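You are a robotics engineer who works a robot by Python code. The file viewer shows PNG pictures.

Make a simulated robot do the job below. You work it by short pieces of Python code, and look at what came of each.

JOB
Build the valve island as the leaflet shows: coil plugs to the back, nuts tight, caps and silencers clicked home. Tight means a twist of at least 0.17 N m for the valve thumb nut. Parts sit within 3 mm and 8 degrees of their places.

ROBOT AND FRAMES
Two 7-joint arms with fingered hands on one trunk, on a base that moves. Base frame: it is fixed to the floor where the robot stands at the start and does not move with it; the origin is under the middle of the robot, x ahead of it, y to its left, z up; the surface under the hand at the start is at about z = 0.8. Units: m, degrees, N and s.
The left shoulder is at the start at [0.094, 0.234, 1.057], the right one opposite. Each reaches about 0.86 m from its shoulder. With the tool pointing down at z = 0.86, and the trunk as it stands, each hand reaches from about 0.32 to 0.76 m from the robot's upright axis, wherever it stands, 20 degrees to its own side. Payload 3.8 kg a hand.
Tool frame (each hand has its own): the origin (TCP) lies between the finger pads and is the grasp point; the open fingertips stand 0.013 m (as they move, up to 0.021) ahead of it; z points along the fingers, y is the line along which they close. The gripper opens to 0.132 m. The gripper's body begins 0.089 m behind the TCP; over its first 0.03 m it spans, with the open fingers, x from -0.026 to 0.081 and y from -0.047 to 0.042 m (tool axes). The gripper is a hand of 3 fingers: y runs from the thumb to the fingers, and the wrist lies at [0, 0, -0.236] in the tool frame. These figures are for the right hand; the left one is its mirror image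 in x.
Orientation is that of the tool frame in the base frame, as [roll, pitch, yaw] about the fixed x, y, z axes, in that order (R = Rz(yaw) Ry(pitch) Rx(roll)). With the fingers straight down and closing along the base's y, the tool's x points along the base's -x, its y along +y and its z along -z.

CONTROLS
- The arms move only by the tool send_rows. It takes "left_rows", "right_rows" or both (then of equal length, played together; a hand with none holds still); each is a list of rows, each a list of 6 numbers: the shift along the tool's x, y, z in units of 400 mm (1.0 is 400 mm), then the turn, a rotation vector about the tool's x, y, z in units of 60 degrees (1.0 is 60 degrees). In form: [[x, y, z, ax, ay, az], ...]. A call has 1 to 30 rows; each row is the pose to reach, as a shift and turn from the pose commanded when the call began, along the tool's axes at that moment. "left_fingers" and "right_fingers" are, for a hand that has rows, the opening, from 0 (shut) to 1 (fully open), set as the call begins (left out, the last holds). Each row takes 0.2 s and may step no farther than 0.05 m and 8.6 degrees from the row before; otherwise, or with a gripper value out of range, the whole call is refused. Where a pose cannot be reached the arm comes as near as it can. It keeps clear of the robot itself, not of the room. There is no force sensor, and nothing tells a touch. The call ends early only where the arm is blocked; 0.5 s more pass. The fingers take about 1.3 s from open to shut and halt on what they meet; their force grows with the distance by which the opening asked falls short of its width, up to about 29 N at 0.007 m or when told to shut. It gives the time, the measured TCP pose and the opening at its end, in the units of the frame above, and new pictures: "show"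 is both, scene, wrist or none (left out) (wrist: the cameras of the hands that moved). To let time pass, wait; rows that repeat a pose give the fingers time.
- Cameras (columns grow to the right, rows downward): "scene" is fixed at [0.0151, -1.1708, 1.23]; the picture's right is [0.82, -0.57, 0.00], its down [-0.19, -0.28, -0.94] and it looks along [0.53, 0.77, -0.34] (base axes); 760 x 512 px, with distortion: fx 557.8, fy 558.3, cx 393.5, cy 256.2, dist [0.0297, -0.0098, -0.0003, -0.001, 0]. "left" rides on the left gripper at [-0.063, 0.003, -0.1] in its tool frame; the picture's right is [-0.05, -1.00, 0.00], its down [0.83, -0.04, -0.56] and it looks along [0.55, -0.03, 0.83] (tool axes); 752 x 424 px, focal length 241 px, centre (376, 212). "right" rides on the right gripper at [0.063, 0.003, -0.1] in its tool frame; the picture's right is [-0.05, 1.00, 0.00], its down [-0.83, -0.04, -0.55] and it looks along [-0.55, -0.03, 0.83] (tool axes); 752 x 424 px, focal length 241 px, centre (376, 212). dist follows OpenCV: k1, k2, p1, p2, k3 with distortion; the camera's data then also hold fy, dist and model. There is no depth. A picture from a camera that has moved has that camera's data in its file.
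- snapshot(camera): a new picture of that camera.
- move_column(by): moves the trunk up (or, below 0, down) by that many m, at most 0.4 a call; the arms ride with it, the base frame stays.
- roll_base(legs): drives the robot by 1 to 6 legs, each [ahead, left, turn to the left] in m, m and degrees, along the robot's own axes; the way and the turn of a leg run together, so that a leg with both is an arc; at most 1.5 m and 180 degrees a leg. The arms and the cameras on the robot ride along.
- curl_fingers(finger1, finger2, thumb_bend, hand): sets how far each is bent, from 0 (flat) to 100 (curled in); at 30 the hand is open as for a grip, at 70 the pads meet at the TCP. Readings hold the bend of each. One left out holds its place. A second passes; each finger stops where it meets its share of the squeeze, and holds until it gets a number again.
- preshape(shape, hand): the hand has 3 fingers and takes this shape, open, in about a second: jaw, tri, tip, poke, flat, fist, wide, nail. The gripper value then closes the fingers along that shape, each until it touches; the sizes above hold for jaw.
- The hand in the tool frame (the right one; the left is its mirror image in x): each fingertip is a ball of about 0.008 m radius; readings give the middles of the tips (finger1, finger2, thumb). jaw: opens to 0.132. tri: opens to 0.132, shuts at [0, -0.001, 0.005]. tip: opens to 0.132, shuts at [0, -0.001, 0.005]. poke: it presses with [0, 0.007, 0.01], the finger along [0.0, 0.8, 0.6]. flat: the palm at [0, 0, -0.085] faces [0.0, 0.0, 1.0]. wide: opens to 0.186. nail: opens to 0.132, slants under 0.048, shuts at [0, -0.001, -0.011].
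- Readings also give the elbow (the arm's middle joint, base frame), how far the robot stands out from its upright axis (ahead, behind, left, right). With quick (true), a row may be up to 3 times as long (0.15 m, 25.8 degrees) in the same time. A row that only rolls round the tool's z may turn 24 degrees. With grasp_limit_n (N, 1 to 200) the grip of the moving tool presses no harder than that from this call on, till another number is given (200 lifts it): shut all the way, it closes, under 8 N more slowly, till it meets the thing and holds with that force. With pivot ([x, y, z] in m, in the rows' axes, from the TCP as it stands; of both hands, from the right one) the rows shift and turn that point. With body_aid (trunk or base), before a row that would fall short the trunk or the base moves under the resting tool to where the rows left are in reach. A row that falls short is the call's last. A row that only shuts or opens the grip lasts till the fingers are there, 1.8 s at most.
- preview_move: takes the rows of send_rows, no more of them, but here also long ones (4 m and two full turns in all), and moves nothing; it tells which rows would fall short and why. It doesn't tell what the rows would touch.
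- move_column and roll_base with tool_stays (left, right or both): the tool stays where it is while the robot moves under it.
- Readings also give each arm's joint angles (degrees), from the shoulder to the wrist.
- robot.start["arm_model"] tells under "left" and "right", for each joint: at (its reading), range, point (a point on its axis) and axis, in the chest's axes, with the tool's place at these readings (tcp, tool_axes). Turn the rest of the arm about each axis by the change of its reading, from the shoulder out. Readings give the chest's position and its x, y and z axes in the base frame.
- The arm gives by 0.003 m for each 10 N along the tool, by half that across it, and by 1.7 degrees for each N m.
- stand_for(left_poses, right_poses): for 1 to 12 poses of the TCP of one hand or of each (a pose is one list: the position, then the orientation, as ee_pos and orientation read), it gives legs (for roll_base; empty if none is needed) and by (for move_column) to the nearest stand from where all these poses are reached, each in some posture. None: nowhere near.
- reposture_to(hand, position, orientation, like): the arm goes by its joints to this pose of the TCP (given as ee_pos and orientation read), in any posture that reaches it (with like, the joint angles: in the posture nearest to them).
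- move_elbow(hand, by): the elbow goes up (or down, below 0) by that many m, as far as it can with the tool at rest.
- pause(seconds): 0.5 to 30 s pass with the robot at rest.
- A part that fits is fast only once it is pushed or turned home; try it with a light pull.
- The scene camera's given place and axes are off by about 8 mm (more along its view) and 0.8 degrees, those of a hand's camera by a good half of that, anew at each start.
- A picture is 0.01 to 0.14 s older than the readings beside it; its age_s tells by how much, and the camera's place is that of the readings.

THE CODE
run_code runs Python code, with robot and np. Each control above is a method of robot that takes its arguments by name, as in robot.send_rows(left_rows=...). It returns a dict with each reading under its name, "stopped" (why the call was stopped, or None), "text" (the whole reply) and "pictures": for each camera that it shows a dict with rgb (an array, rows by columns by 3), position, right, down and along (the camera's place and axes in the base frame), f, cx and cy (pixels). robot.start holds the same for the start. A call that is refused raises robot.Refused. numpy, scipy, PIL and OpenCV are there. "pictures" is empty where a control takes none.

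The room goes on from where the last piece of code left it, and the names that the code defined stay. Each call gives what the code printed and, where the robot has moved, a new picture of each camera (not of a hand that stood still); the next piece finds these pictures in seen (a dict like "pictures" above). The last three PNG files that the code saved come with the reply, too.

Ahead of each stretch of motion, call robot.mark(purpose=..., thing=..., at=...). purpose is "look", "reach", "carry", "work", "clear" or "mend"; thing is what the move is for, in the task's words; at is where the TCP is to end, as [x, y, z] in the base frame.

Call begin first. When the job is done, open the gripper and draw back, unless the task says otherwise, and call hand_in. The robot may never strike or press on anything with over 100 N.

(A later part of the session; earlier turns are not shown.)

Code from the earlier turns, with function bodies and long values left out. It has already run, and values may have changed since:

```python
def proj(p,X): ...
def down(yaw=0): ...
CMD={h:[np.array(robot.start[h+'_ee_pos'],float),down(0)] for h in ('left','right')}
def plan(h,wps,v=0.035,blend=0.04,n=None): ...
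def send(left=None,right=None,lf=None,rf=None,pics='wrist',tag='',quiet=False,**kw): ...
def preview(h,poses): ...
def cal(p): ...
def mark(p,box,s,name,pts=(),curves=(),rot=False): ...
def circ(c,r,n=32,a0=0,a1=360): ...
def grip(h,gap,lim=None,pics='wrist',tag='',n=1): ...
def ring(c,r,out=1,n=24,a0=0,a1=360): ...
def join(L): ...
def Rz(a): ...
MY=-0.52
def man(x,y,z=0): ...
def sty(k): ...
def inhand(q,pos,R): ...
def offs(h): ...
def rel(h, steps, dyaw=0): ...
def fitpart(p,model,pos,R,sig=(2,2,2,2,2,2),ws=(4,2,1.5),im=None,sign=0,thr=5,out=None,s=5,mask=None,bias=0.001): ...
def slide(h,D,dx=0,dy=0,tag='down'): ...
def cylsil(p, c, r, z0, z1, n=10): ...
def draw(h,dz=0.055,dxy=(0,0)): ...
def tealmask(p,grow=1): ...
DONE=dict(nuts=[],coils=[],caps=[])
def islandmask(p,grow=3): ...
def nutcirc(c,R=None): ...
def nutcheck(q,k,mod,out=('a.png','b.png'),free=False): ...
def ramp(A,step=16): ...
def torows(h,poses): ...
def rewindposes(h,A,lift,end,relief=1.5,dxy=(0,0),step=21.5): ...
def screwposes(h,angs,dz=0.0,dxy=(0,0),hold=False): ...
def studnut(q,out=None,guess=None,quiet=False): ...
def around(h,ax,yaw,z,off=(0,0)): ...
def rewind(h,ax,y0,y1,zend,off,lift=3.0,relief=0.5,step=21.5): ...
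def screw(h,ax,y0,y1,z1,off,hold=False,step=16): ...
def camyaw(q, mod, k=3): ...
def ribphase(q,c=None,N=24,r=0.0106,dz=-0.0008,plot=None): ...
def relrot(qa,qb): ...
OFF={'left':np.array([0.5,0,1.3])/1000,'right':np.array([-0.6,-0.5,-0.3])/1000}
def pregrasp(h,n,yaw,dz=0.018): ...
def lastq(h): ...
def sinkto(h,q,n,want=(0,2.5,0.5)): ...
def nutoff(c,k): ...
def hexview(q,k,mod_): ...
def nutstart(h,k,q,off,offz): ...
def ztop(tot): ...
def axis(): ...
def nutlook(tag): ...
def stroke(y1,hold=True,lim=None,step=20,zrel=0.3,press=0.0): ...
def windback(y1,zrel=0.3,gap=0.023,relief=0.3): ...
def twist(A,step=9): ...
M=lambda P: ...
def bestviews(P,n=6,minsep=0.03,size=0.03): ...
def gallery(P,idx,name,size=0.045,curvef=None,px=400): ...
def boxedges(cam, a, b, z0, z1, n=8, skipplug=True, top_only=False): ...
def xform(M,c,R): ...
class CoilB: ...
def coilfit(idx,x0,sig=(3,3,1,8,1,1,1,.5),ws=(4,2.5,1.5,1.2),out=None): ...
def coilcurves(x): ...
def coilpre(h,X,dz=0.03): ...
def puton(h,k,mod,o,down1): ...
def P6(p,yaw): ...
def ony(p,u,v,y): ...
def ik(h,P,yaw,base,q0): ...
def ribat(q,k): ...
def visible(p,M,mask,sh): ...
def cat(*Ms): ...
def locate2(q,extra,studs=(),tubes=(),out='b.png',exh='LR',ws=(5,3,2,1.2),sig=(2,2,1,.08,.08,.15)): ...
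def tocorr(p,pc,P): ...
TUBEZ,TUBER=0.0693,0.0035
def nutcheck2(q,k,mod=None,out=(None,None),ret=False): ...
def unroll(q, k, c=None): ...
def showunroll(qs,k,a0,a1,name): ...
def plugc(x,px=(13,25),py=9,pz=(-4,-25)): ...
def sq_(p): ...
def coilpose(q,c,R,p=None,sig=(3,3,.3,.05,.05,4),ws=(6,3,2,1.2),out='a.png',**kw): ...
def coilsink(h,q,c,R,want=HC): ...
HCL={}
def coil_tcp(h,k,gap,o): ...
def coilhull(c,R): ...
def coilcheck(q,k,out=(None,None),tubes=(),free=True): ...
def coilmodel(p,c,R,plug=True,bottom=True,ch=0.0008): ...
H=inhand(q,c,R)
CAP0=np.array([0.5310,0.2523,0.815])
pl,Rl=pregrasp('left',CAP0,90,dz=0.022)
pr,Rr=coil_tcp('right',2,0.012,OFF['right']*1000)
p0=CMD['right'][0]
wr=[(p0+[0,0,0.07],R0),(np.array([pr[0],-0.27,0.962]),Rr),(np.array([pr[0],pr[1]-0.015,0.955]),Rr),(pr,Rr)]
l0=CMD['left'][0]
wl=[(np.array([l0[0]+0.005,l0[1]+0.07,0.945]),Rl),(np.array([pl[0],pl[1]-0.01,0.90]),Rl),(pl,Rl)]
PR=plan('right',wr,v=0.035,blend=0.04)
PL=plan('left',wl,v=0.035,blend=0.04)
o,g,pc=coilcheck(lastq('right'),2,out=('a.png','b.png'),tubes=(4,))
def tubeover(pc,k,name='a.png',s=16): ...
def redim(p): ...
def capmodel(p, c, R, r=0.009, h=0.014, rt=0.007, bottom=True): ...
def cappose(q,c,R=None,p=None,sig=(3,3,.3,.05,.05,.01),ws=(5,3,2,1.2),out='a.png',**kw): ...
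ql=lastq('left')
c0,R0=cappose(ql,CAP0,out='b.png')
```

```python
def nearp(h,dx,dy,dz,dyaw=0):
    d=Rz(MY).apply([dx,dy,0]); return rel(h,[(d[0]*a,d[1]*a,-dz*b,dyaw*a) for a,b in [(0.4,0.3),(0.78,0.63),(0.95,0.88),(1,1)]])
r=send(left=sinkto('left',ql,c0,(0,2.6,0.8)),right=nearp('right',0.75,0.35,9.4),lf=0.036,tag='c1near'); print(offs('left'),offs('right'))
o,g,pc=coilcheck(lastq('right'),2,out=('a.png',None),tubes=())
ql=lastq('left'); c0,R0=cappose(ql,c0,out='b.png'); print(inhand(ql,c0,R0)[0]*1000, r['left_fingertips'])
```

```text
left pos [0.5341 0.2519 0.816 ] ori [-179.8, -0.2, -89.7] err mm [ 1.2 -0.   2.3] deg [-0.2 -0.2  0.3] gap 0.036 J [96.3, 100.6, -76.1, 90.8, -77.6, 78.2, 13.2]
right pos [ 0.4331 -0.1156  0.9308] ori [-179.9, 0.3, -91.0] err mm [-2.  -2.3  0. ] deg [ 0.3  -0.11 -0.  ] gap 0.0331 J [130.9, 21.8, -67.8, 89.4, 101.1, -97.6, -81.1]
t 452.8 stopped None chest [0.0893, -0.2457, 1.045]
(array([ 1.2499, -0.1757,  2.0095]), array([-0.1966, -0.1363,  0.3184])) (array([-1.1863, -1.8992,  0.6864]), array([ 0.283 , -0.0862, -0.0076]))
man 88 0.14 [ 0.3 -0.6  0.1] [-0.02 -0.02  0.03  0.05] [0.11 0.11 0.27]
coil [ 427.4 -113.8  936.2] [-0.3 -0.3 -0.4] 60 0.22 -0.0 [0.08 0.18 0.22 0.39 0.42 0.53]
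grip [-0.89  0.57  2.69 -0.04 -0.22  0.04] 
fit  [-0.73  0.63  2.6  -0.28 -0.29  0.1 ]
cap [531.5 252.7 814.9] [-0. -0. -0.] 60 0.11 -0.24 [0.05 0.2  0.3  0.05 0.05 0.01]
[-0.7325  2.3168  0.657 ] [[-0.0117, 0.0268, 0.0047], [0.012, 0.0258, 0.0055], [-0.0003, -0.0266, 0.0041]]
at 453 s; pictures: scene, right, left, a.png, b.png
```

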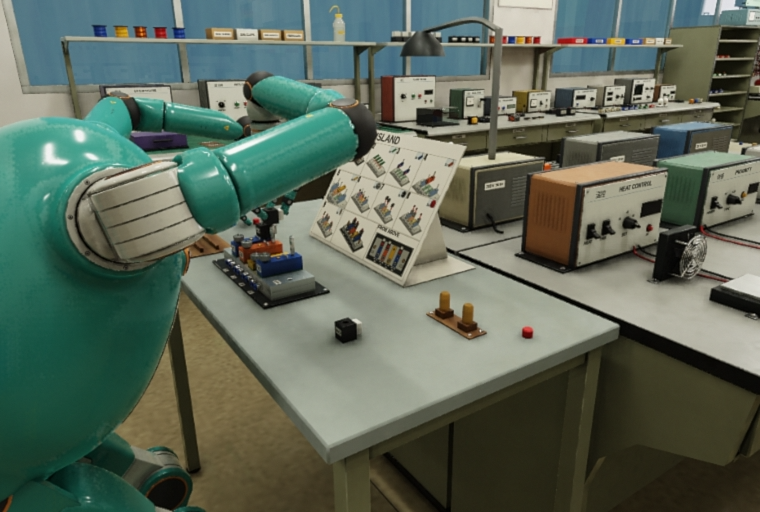

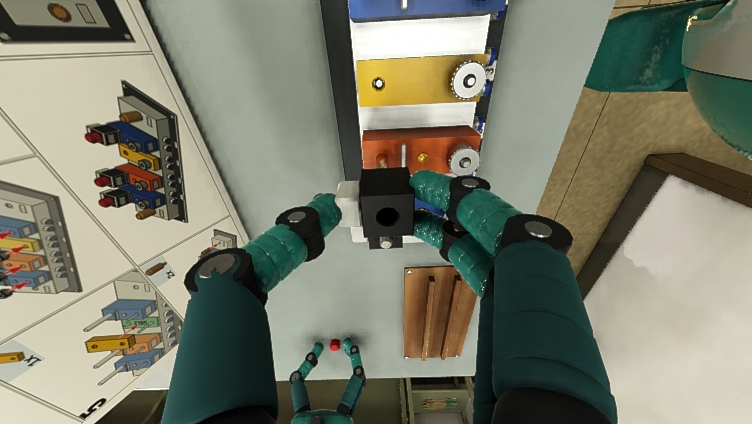

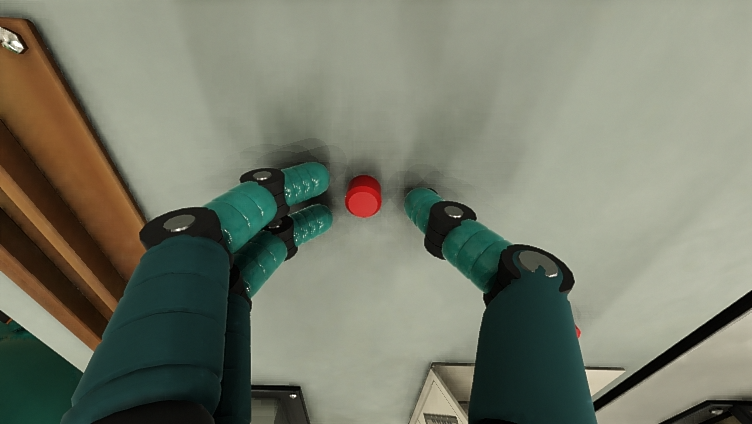

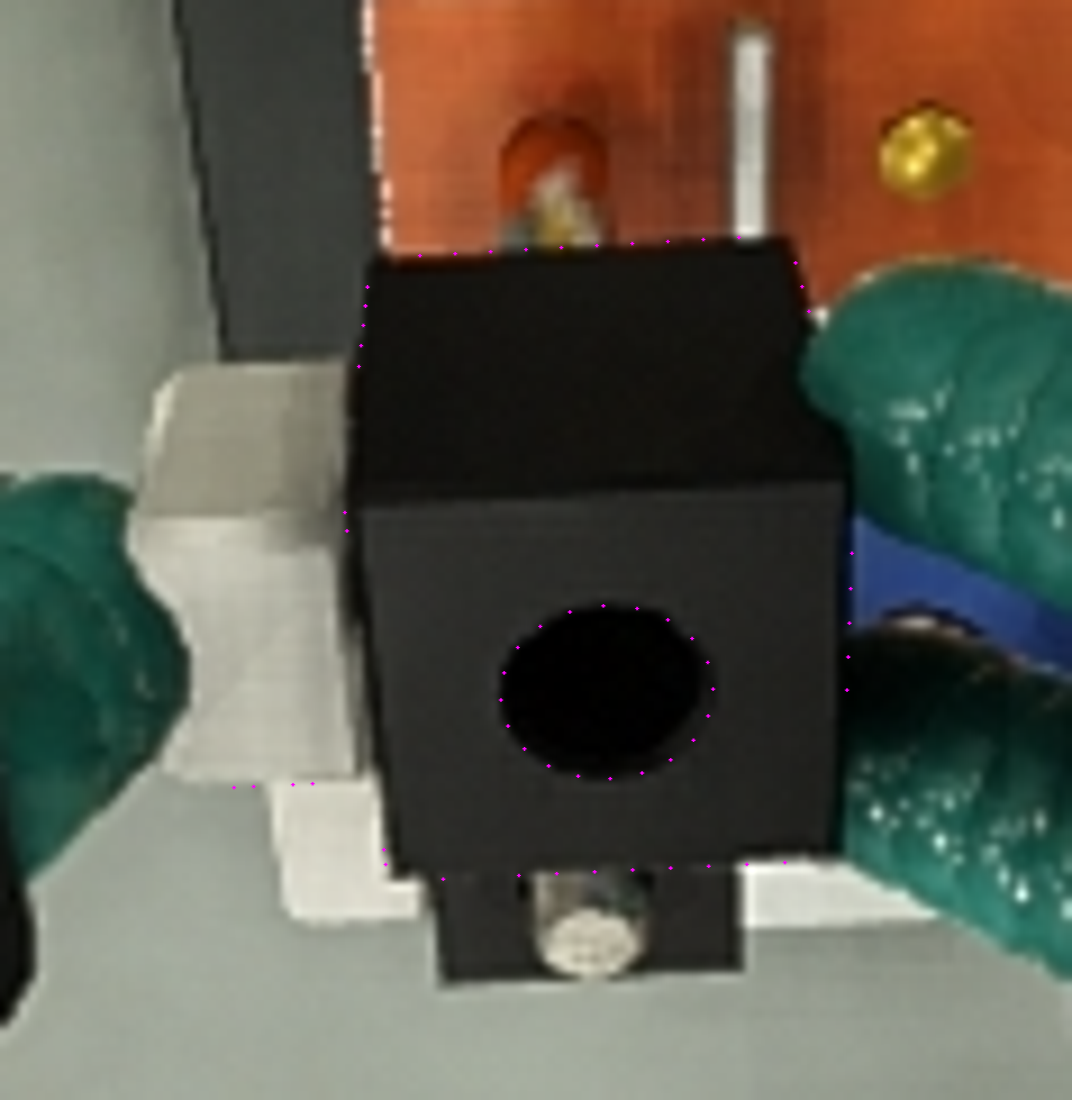

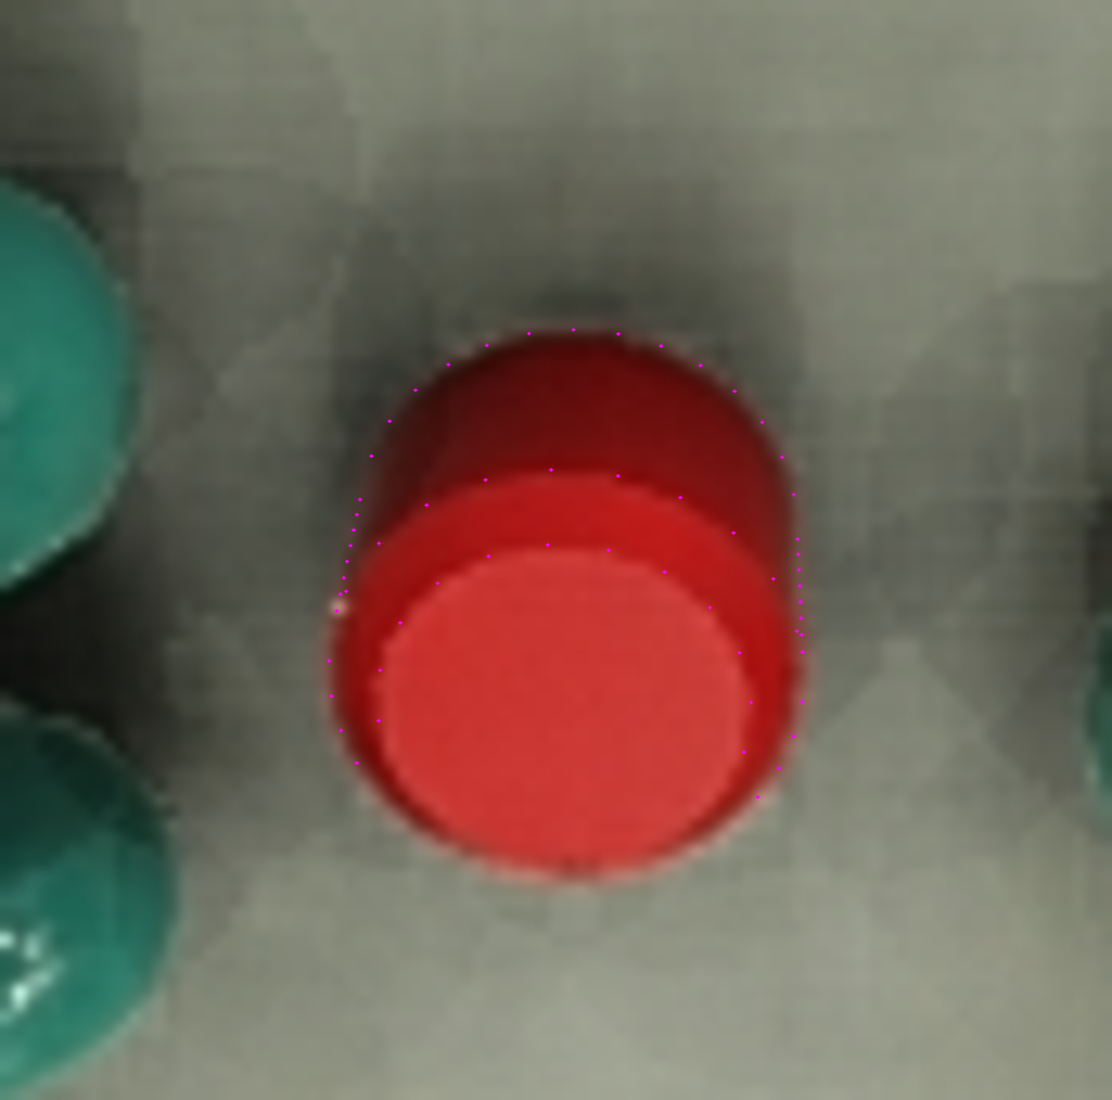

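```python
r=send(right=rel('right',[(0.7,-0.4,-0.8),(0.75,-0.4,-2.6),(0.75,-0.4,-5.5),(0.75,-0.4,-9)]),left=rel('left',[(0.1,0.4,-0.2)]*4),lf=0.0,grasp_limit_n=10,tag='c1in'); print(offs('left'),offs('right'))
o,g,pc=coilcheck(lastq('right'),2,out=('a.png',None),tubes=(1,))
ql=lastq('left'); c0,R0=cappose(ql,c0,sig=(2,2,.3,1,1,.01),out='b.png'); print(inhand(ql,c0,R0)[0]*1000, r['left_fingertips'])
```

```text
left pos [0.5341 0.2518 0.8165] ori [-179.8, -0.2, -89.7] err mm [ 1.1 -0.5  3. ] deg [-0.2 -0.2  0.3] gap 0.0088 J [96.3, 100.7, -76.0, 90.8, -77.6, 78.3, 13.2]
right pos [ 0.4348 -0.1151  0.9218] ori [-179.9, 0.3, -91.0] err mm [-1.1 -1.4  0. ] deg [ 0.3  -0.11 -0.  ] gap 0.0331 J [130.0, 21.8, -68.3, 89.9, 100.2, -96.9, -81.1]
t 454.1 stopped None chest [0.0892, -0.2458, 1.045]
(array([ 1.0167, -0.3719,  2.9459]), array([-0.178 , -0.1535,  0.351 ])) (array([-0.4575, -1.3837,  0.784 ]), array([ 0.3401, -0.1217,  0.0145]))
man 87 0.13 [ 0.6 -0.1  0.4] [-0.13 -0.03 -0.02  0.04] [0.1  0.12 0.25]
coil [ 428.6 -114.4  927.2] [-0.1 -0.1 -0.9] 60 0.22 0.05 [0.08 0.17 0.19 0.39 0.42 0.53]
grip [ 0.21  0.06 -6.32  0.1  -0.21  0.04] 
fit  [ 0.37  0.12 -6.37 -0.12 -0.14 -0.41]
cap [531.9 253.4 814.9] [ 0.1 -0.  -0. ] 45 0.09 -0.05 [0.07 0.2  0.3  0.55 0.57 0.01]
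[-1.316   1.8459  1.3357] [[-0.0126, 0.0145, 0.0048], [0.0119, 0.0111, 0.0064], [0.0004, -0.015, 0.0044]]
at 454 s; pictures: scene, right, left, a.png, b.png
```

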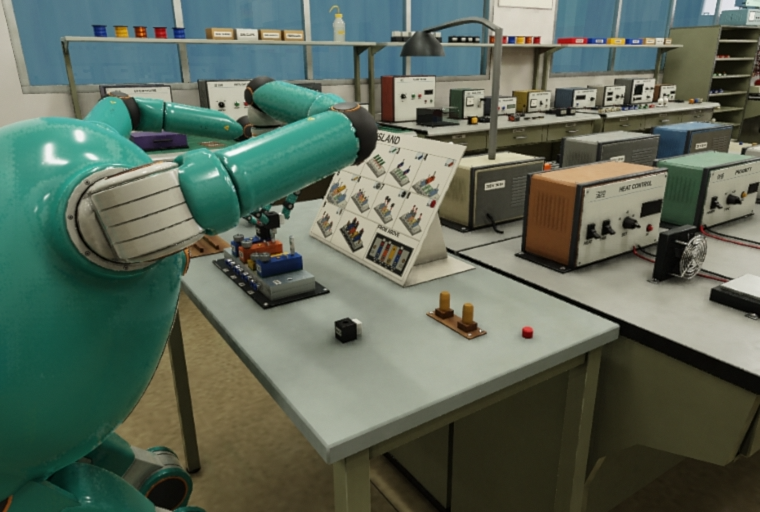

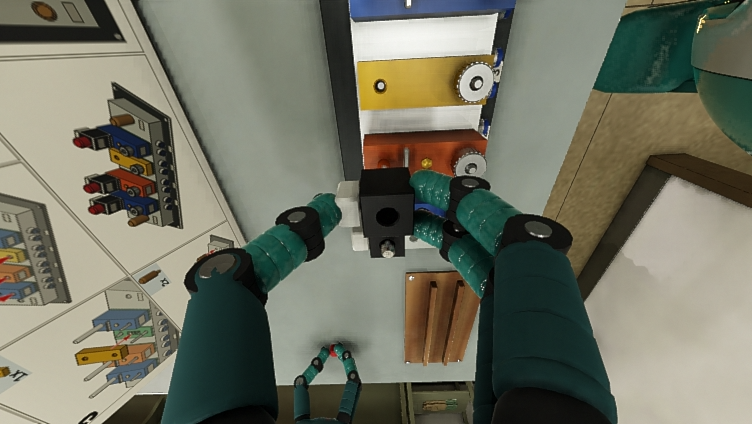

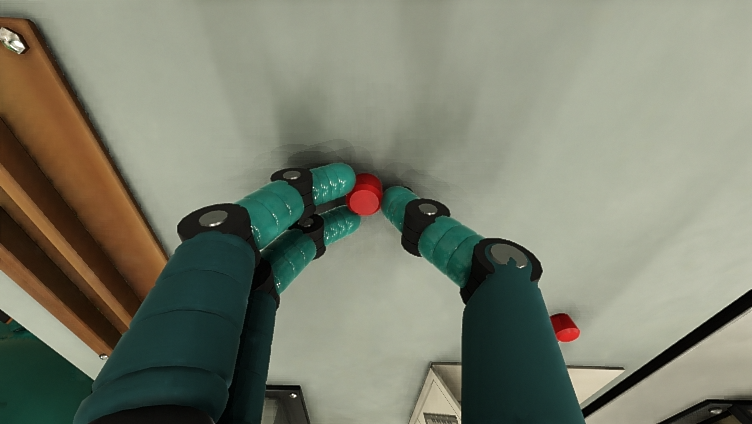

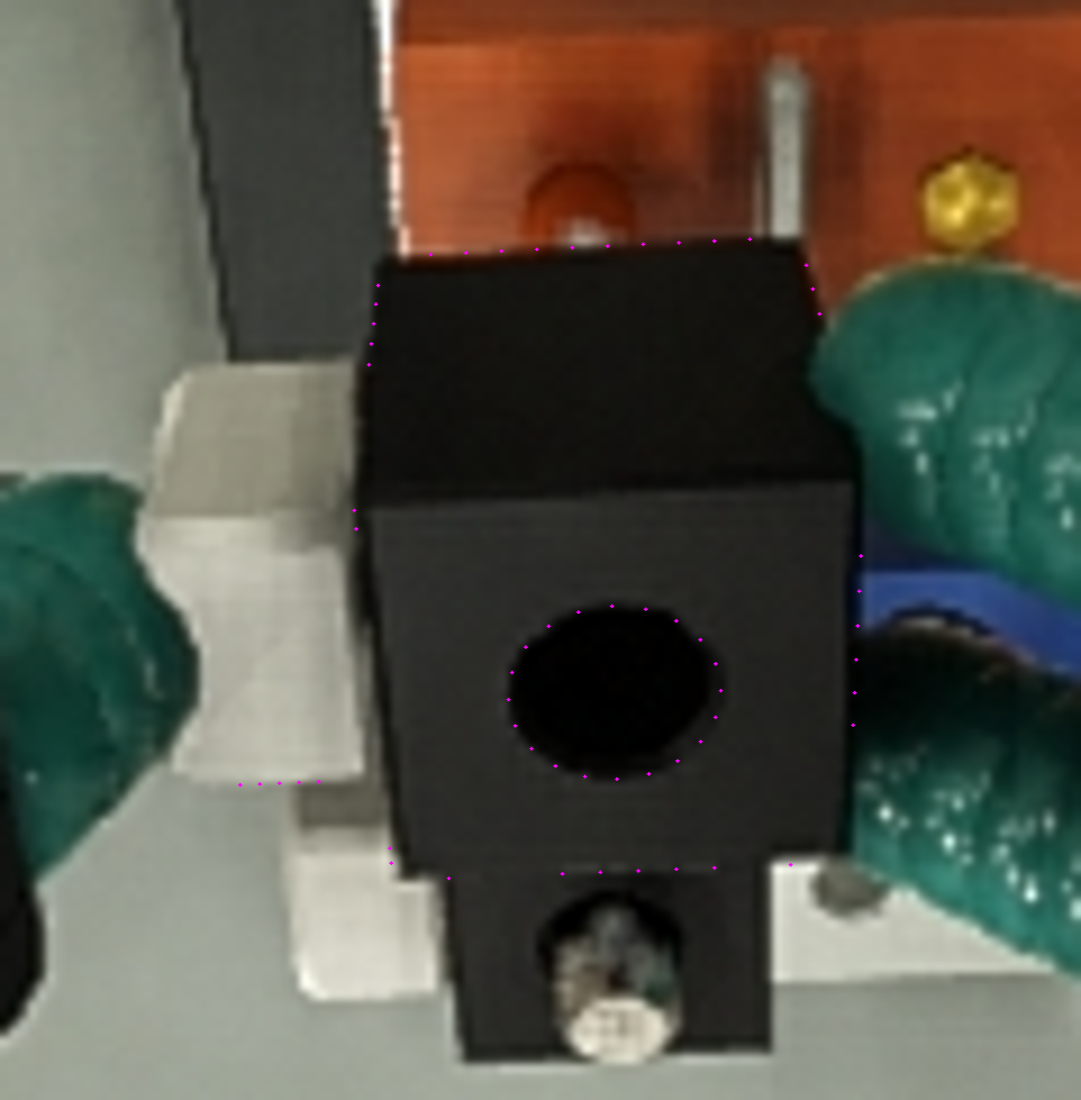

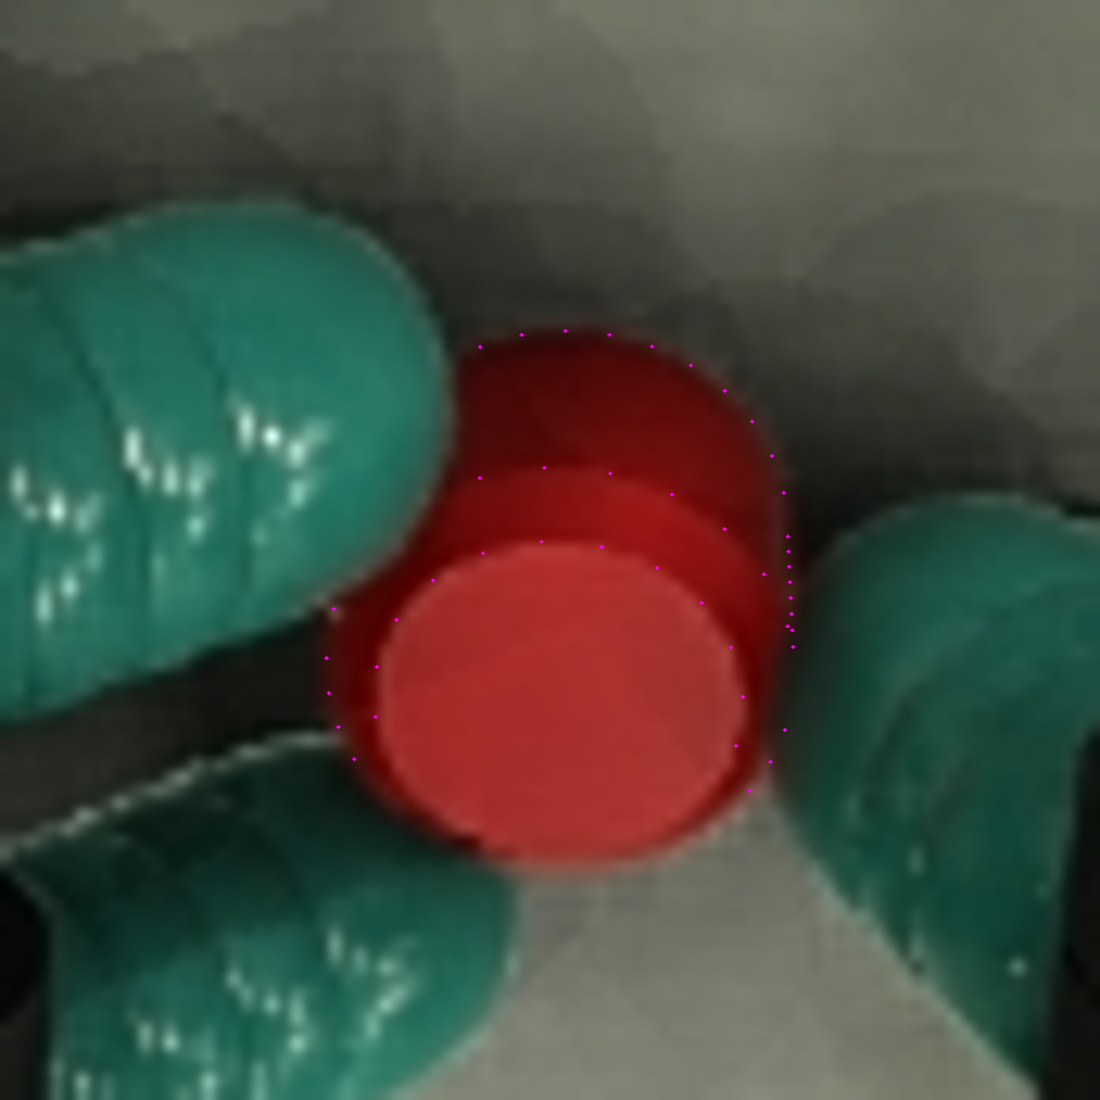

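```python
HP={'left':inhand(ql,c0,R0)}
r=slide('right',34.5,0,0,tag='c1down')
o,g,pc=coilcheck(lastq('right'),2,out=('a.png',None),tubes=(1,))
```

```text
right pos [ 0.4361 -0.1152  0.8886] ori [-179.9, 0.3, -91.0] err mm [ 0.2 -1.5  1.3] deg [ 0.3  -0.11 -0.  ] gap 0.0331 J [126.9, 21.5, -71.3, 91.7, 97.5, -93.7, -80.6]
t 456.2 stopped None chest [0.0886, -0.246, 1.0479]
(array([ 0.112 , -2.0633,  1.5816]), array([ 0.2602, -0.0819,  0.0351]))
man 73 0.16 [ 0.3 -0.5  0.5] [-0.17 -0.03  0.03  0.08] [0.09 0.1  0.19]
coil [ 429.3 -115.4  893.6] [-1.3 -0.2 -0.7] 60 0.21 -0.01 [0.07 0.31 0.44 0.54 0.4  0.49]
grip [  1.11  -0.66 -40.45   0.03  -0.22   0.05] 
fit  [  1.11  -1.44 -40.02  -1.27  -0.18  -0.14]
at 456 s; pictures: scene, right, a.png
```

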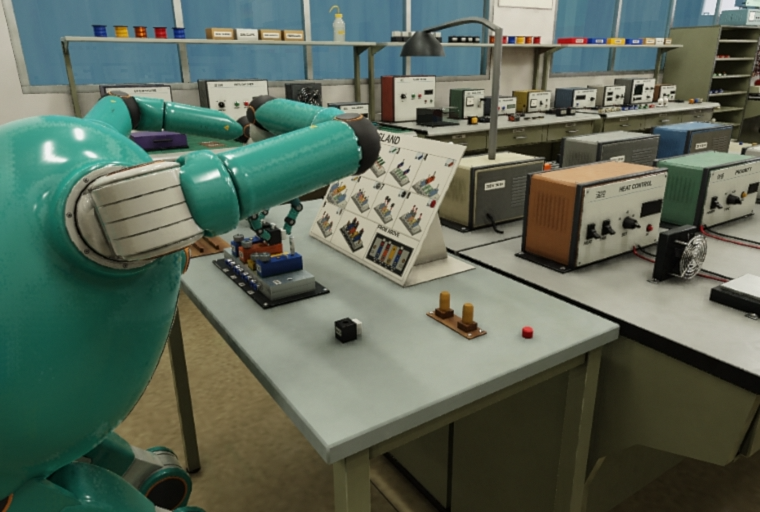

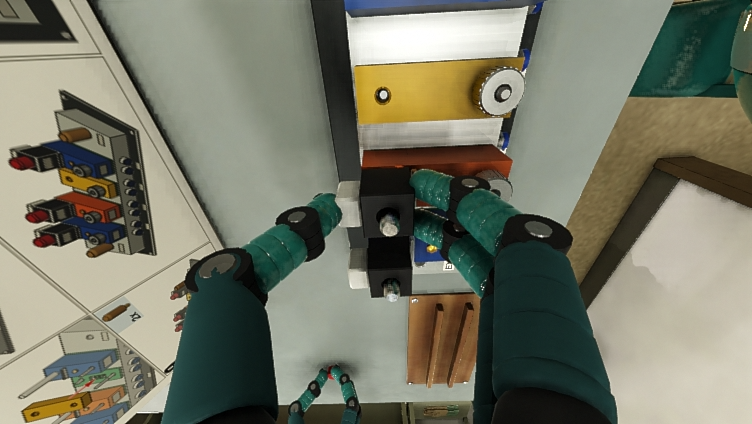

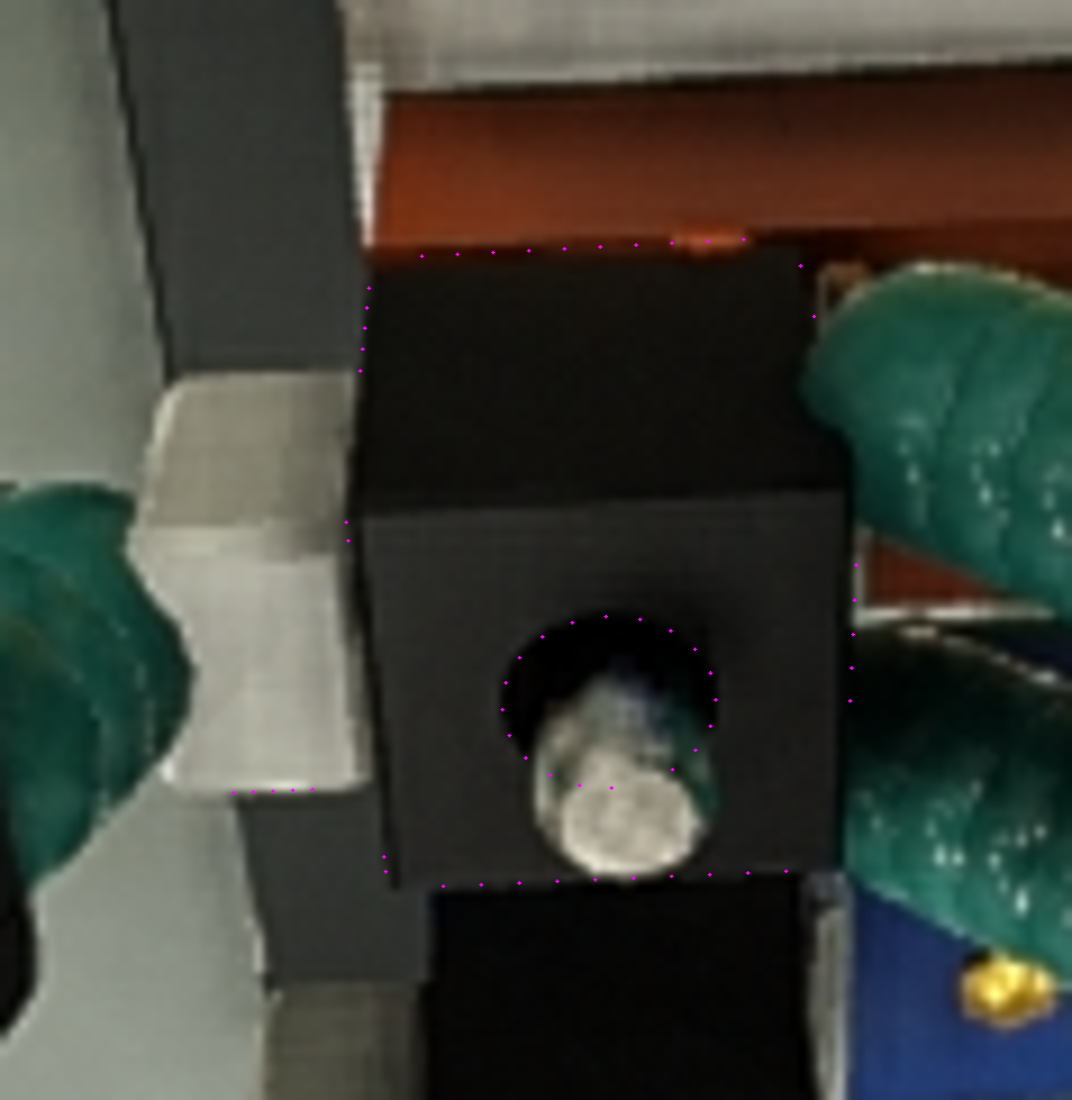

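```python
robot.mark(purpose='clear',thing='coil on station 2',at=[0.436,-0.115,0.935])
r=grip('right',0.056,pics=None,quiet=True) if False else send(right=[tuple(CMD['right'])],rf=0.056,pics=None,quiet=True)
DONE['coils'].append(2)
X2=[399,-467,831,0.2]
pr,Rr=coilpre('right',X2,dz=0.03); p0,R0_=CMD['right']
robot.mark(purpose='reach',thing='third coil',at=[float(x) for x in pr])
PR=plan('right',[(p0+[0,0,0.062],R0_),(np.array([0.425,-0.27,0.945]),Rr),(np.array([pr[0],pr[1]+0.01,0.90]),Rr),(pr,Rr)],v=0.036,blend=0.03)
for a in PR: print(np.round(a[0],3))
r=send(right=PR,tag='c2pre'); q=lastq('right')
c,R=coilpose(q,np.array(X2[:3])/1000,Rz(X2[3]),out='a.png'); print(offs('right'))
```

```text
[ 0.436 -0.114  0.901]
[ 0.436 -0.115  0.929]
[ 0.434 -0.141  0.948]
[ 0.432 -0.176  0.948]
[ 0.429 -0.211  0.947]
[ 0.427 -0.246  0.946]
[ 0.424 -0.281  0.942]
[ 0.42  -0.315  0.934]
[ 0.417 -0.349  0.926]
[ 0.413 -0.383  0.918]
[ 0.41  -0.417  0.909]
[ 0.407 -0.446  0.898]
[ 0.406 -0.459  0.881]
[ 0.405 -0.463  0.868]
[ 0.405 -0.465  0.861]
[ 0.405 -0.465  0.857]
[ 0.405 -0.466  0.855]
right pos [ 0.405  -0.4676  0.8579] ori [179.9, 0.0, -89.8] err mm [-0.5 -1.8  3.1] deg [-0.   0.1  0. ] gap 0.0551 J [100.5, 87.4, -59.2, 139.0, 100.3, -89.1, -103.3]
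t 461.1 stopped None chest [0.0884, -0.2454, 1.0466]
coil [ 399.1 -467.6  831. ] [-0.  -0.  -0.1] 80 0.14 0.1 [0.06 0.15 0.26 0.05 0.05 0.37]
(array([-0.6338, -1.8565,  2.5803]), array([-0.0496,  0.0251, -0.0093]))
at 461 s; pictures: scene, right, a.png
```

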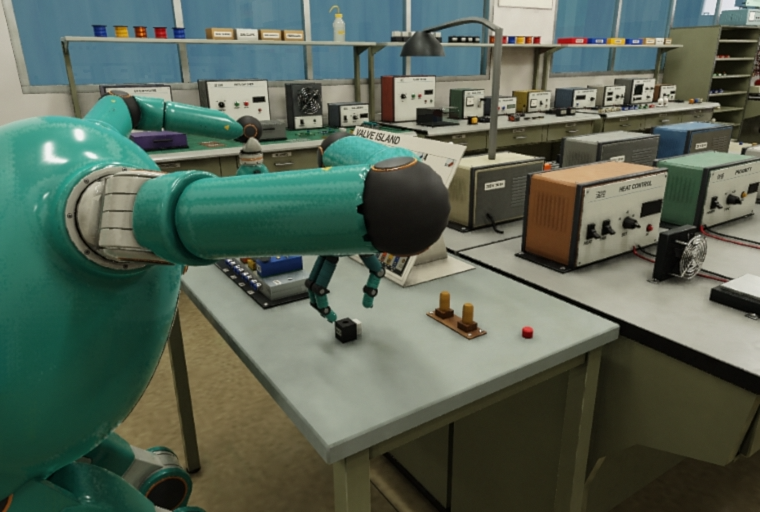

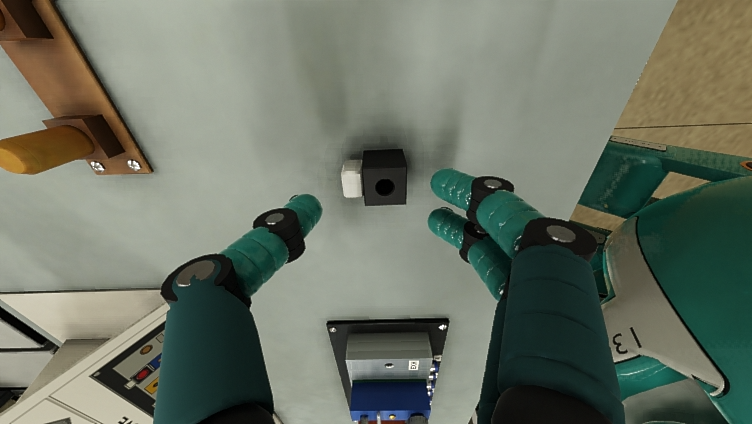

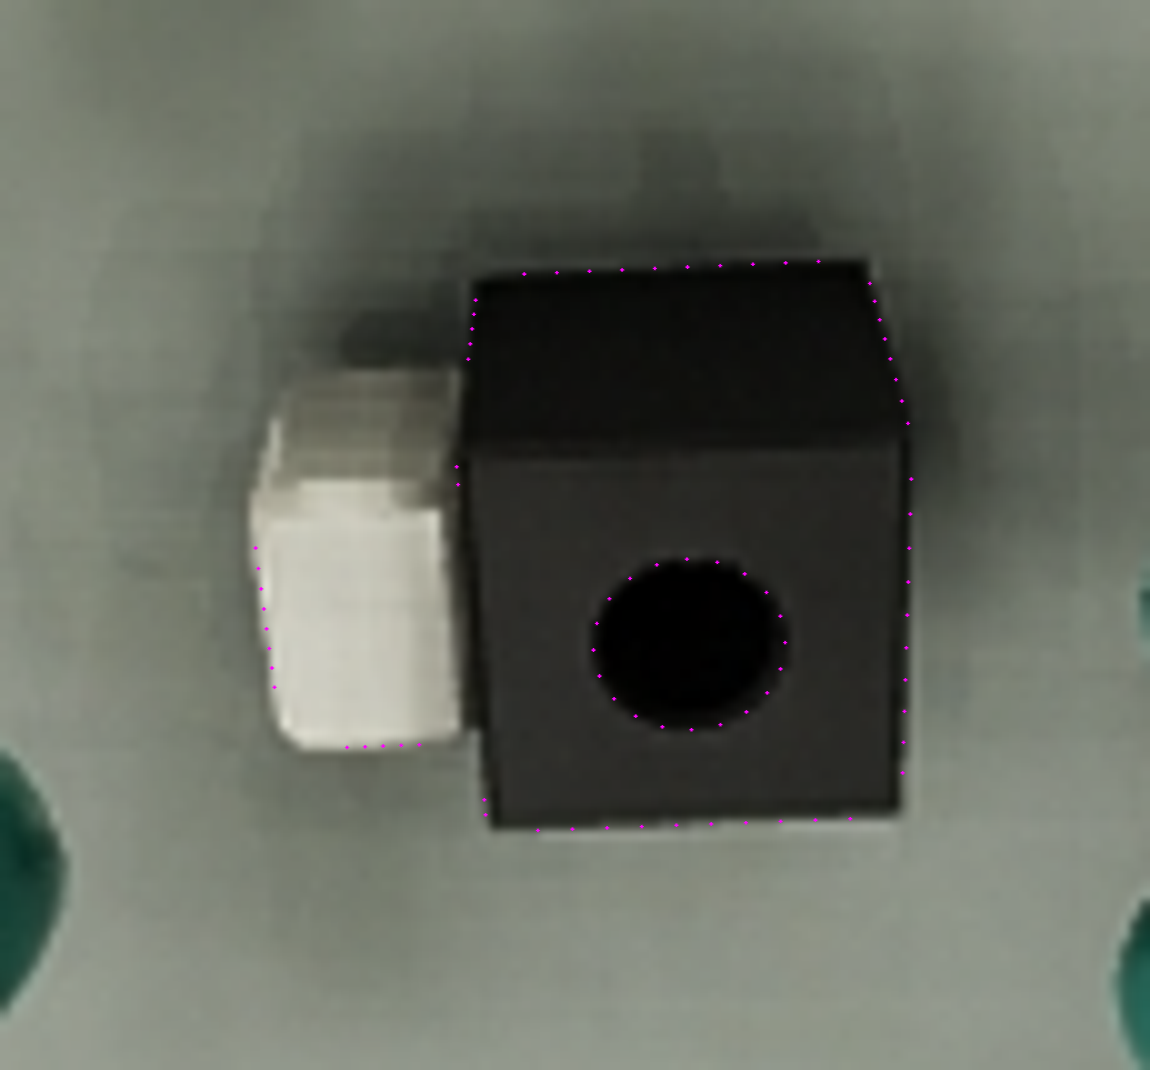

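```python
r=send(right=coilsink('right',q,c,R),tag='c2low'); q=lastq('right')
c,R=coilpose(q,c,R,out=None); H=inhand(q,c,R); print(H[0]*1000,(down(0)*H[1]).as_euler('xyz',degrees=True))
```

```text
right shift [  1.    0.2 -31.7] dyaw -0.36
right pos [ 0.4054 -0.4675  0.8232] ori [180.0, 0.0, -89.8] err mm [-1.1 -1.9  0.1] deg [-0.   -0.    0.36] gap 0.0551 J [96.1, 85.9, -61.5, 139.3, 94.2, -86.4, -102.7]
t 462.4 stopped None chest [0.0884, -0.2454, 1.0466]
coil [ 398.5 -467.3  830.4] [-0.  -0.  -0.1] 80 0.18 -0.08 [0.05 0.22 0.31 0.05 0.05 0.32]
[ 0.5597  6.978  -7.3883] [  0.0684   0.0014 -90.2427]
at 462 s; pictures: scene, right
```

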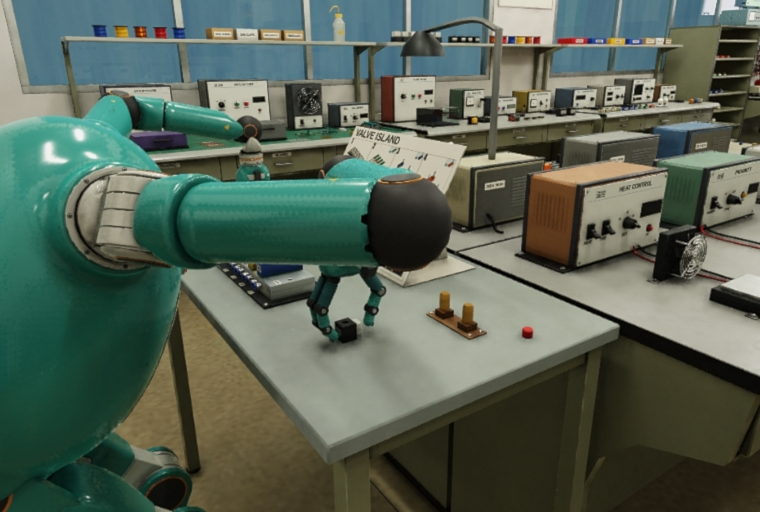

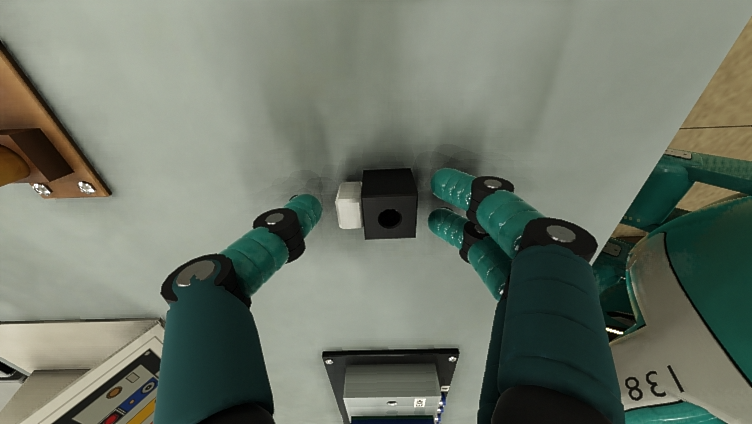

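```python
r=send(right=rel('right',[(-0.3,-0.3,0.3)]*3),rf=0.0,grasp_limit_n=10,tag='c2grip'); q=lastq('right')
c,R=coilpose(q,c,R,sig=(2,2,.3,.3,.3,3),ws=(4,3,2,1.2),out='a.png'); H=inhand(q,c,R); print(H[0]*1000,(down(0)*H[1]).as_euler('xyz',degrees=True),r['right_fingertips'])
```

```text
right pos [ 0.4056 -0.4676  0.8232] ori [180.0, 0.0, -89.8] err mm [-0.6 -1.7 -0.2] deg [-0.   -0.    0.36] gap 0.0355 J [96.1, 85.9, -61.5, 139.3, 94.1, -86.4, -102.7]
t 463.9 stopped None chest [0.0884, -0.2454, 1.0466]
coil [ 398.9 -466.9  829.8] [-0.3 -0.   0.4] 61 0.17 -0.07 [0.07 0.29 0.38 0.37 0.26 0.39]
[ 0.0075  6.8754 -6.8492] [ -0.2217  -0.0079 -89.7083] [[0.0119, 0.0258, 0.005], [-0.012, 0.0265, 0.005], [0.0003, -0.0263, 0.0043]]
at 464 s; pictures: scene, right, a.png
```

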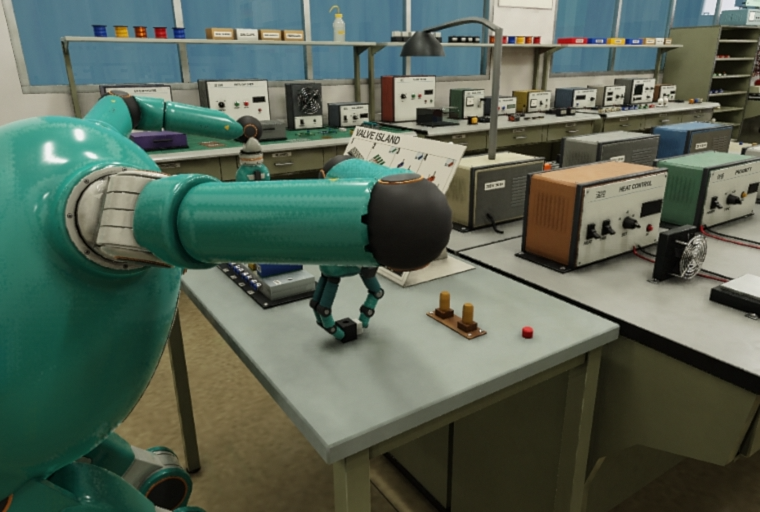

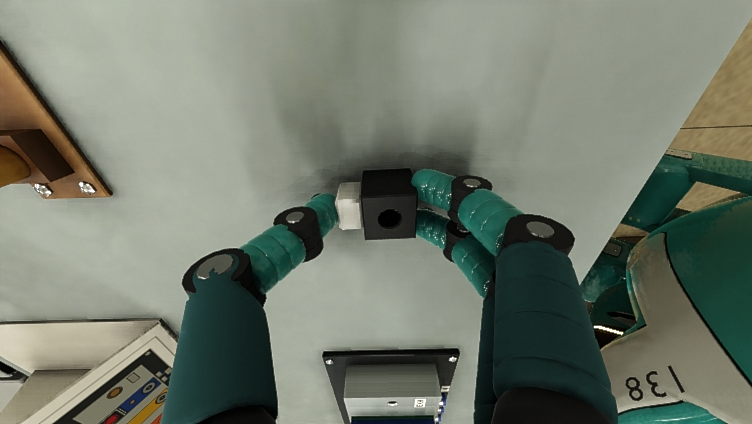

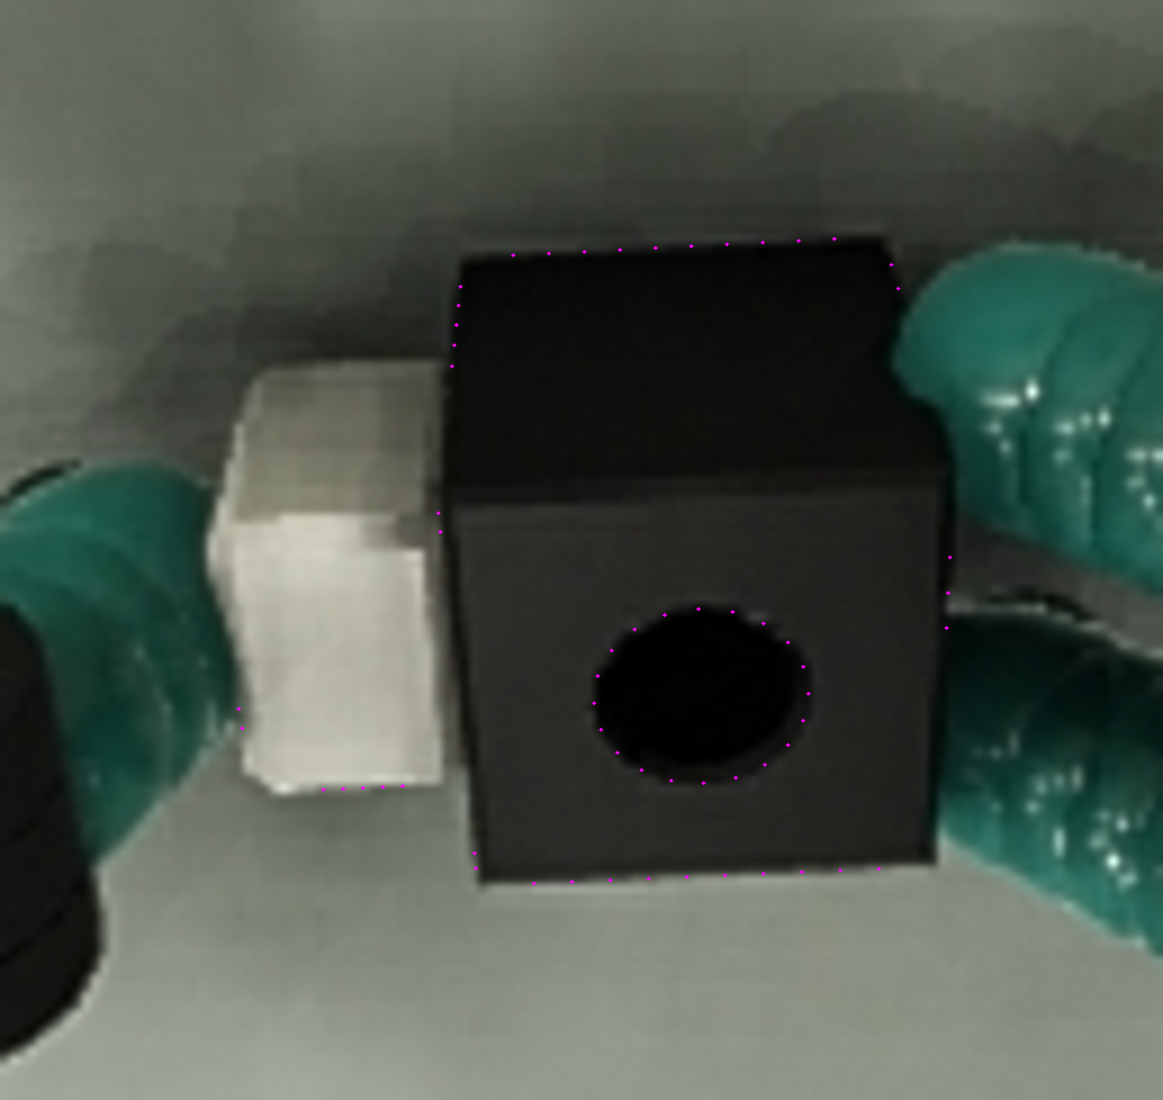

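```python
HCL['right']=H
pr,Rr=coil_tcp('right',4,0.011,(-0.5,-1.4,0.7)); p0,R0_=CMD['right']
robot.mark(purpose='carry',thing='coil on the valve tube of station 4',at=[float(pr[0]),float(pr[1]),0.887])
PR=plan('right',[(p0+[0,0,0.07],R0_),(np.array([pr[0]-0.005,-0.29,0.953]),Rr),(np.array([pr[0],pr[1]-0.015,0.95]),Rr),(pr,Rr)],v=0.035,blend=0.04)
r=send(right=PR,tag='c2pre4'); print(offs('right'))
o,g,pc=coilcheck(lastq('right'),4,out=('a.png','b.png'),tubes=(1,2)); tubeover(pc,4,'c.png')
```

```text
right pos [ 0.4341 -0.2108  0.9385] ori [-179.8, 0.1, -90.8] err mm [-0.7 -1.5  1.4] deg [ 0.1  -0.2   0.01] gap 0.0353 J [125.1, 37.5, -64.4, 107.0, 103.0, -99.5, -79.8]
t 467.0 stopped None chest [0.0883, -0.2457, 1.0483]
(array([-0.3686, -1.9301,  0.5976]), array([ 0.0593, -0.1721, -0.0506]))
man 145 0.22 [ 0.4 -0.2 -0. ] [-0.4  -0.02  0.05  0.15] [0.12 0.08 0.19]
coil [ 427.2 -211.5  943.9] [-0.  -0.9 -1. ] 61 0.19 -0.11 [0.07 0.19 0.22 0.39 0.48 0.49]
grip [-0.26 -0.83 10.39  0.24 -0.19 -0.11] 
fit  [ 0.24 -0.86 10.31 -0.   -0.85 -0.46]
at 467 s; pictures: scene, right, b.png, a.png, c.png
```

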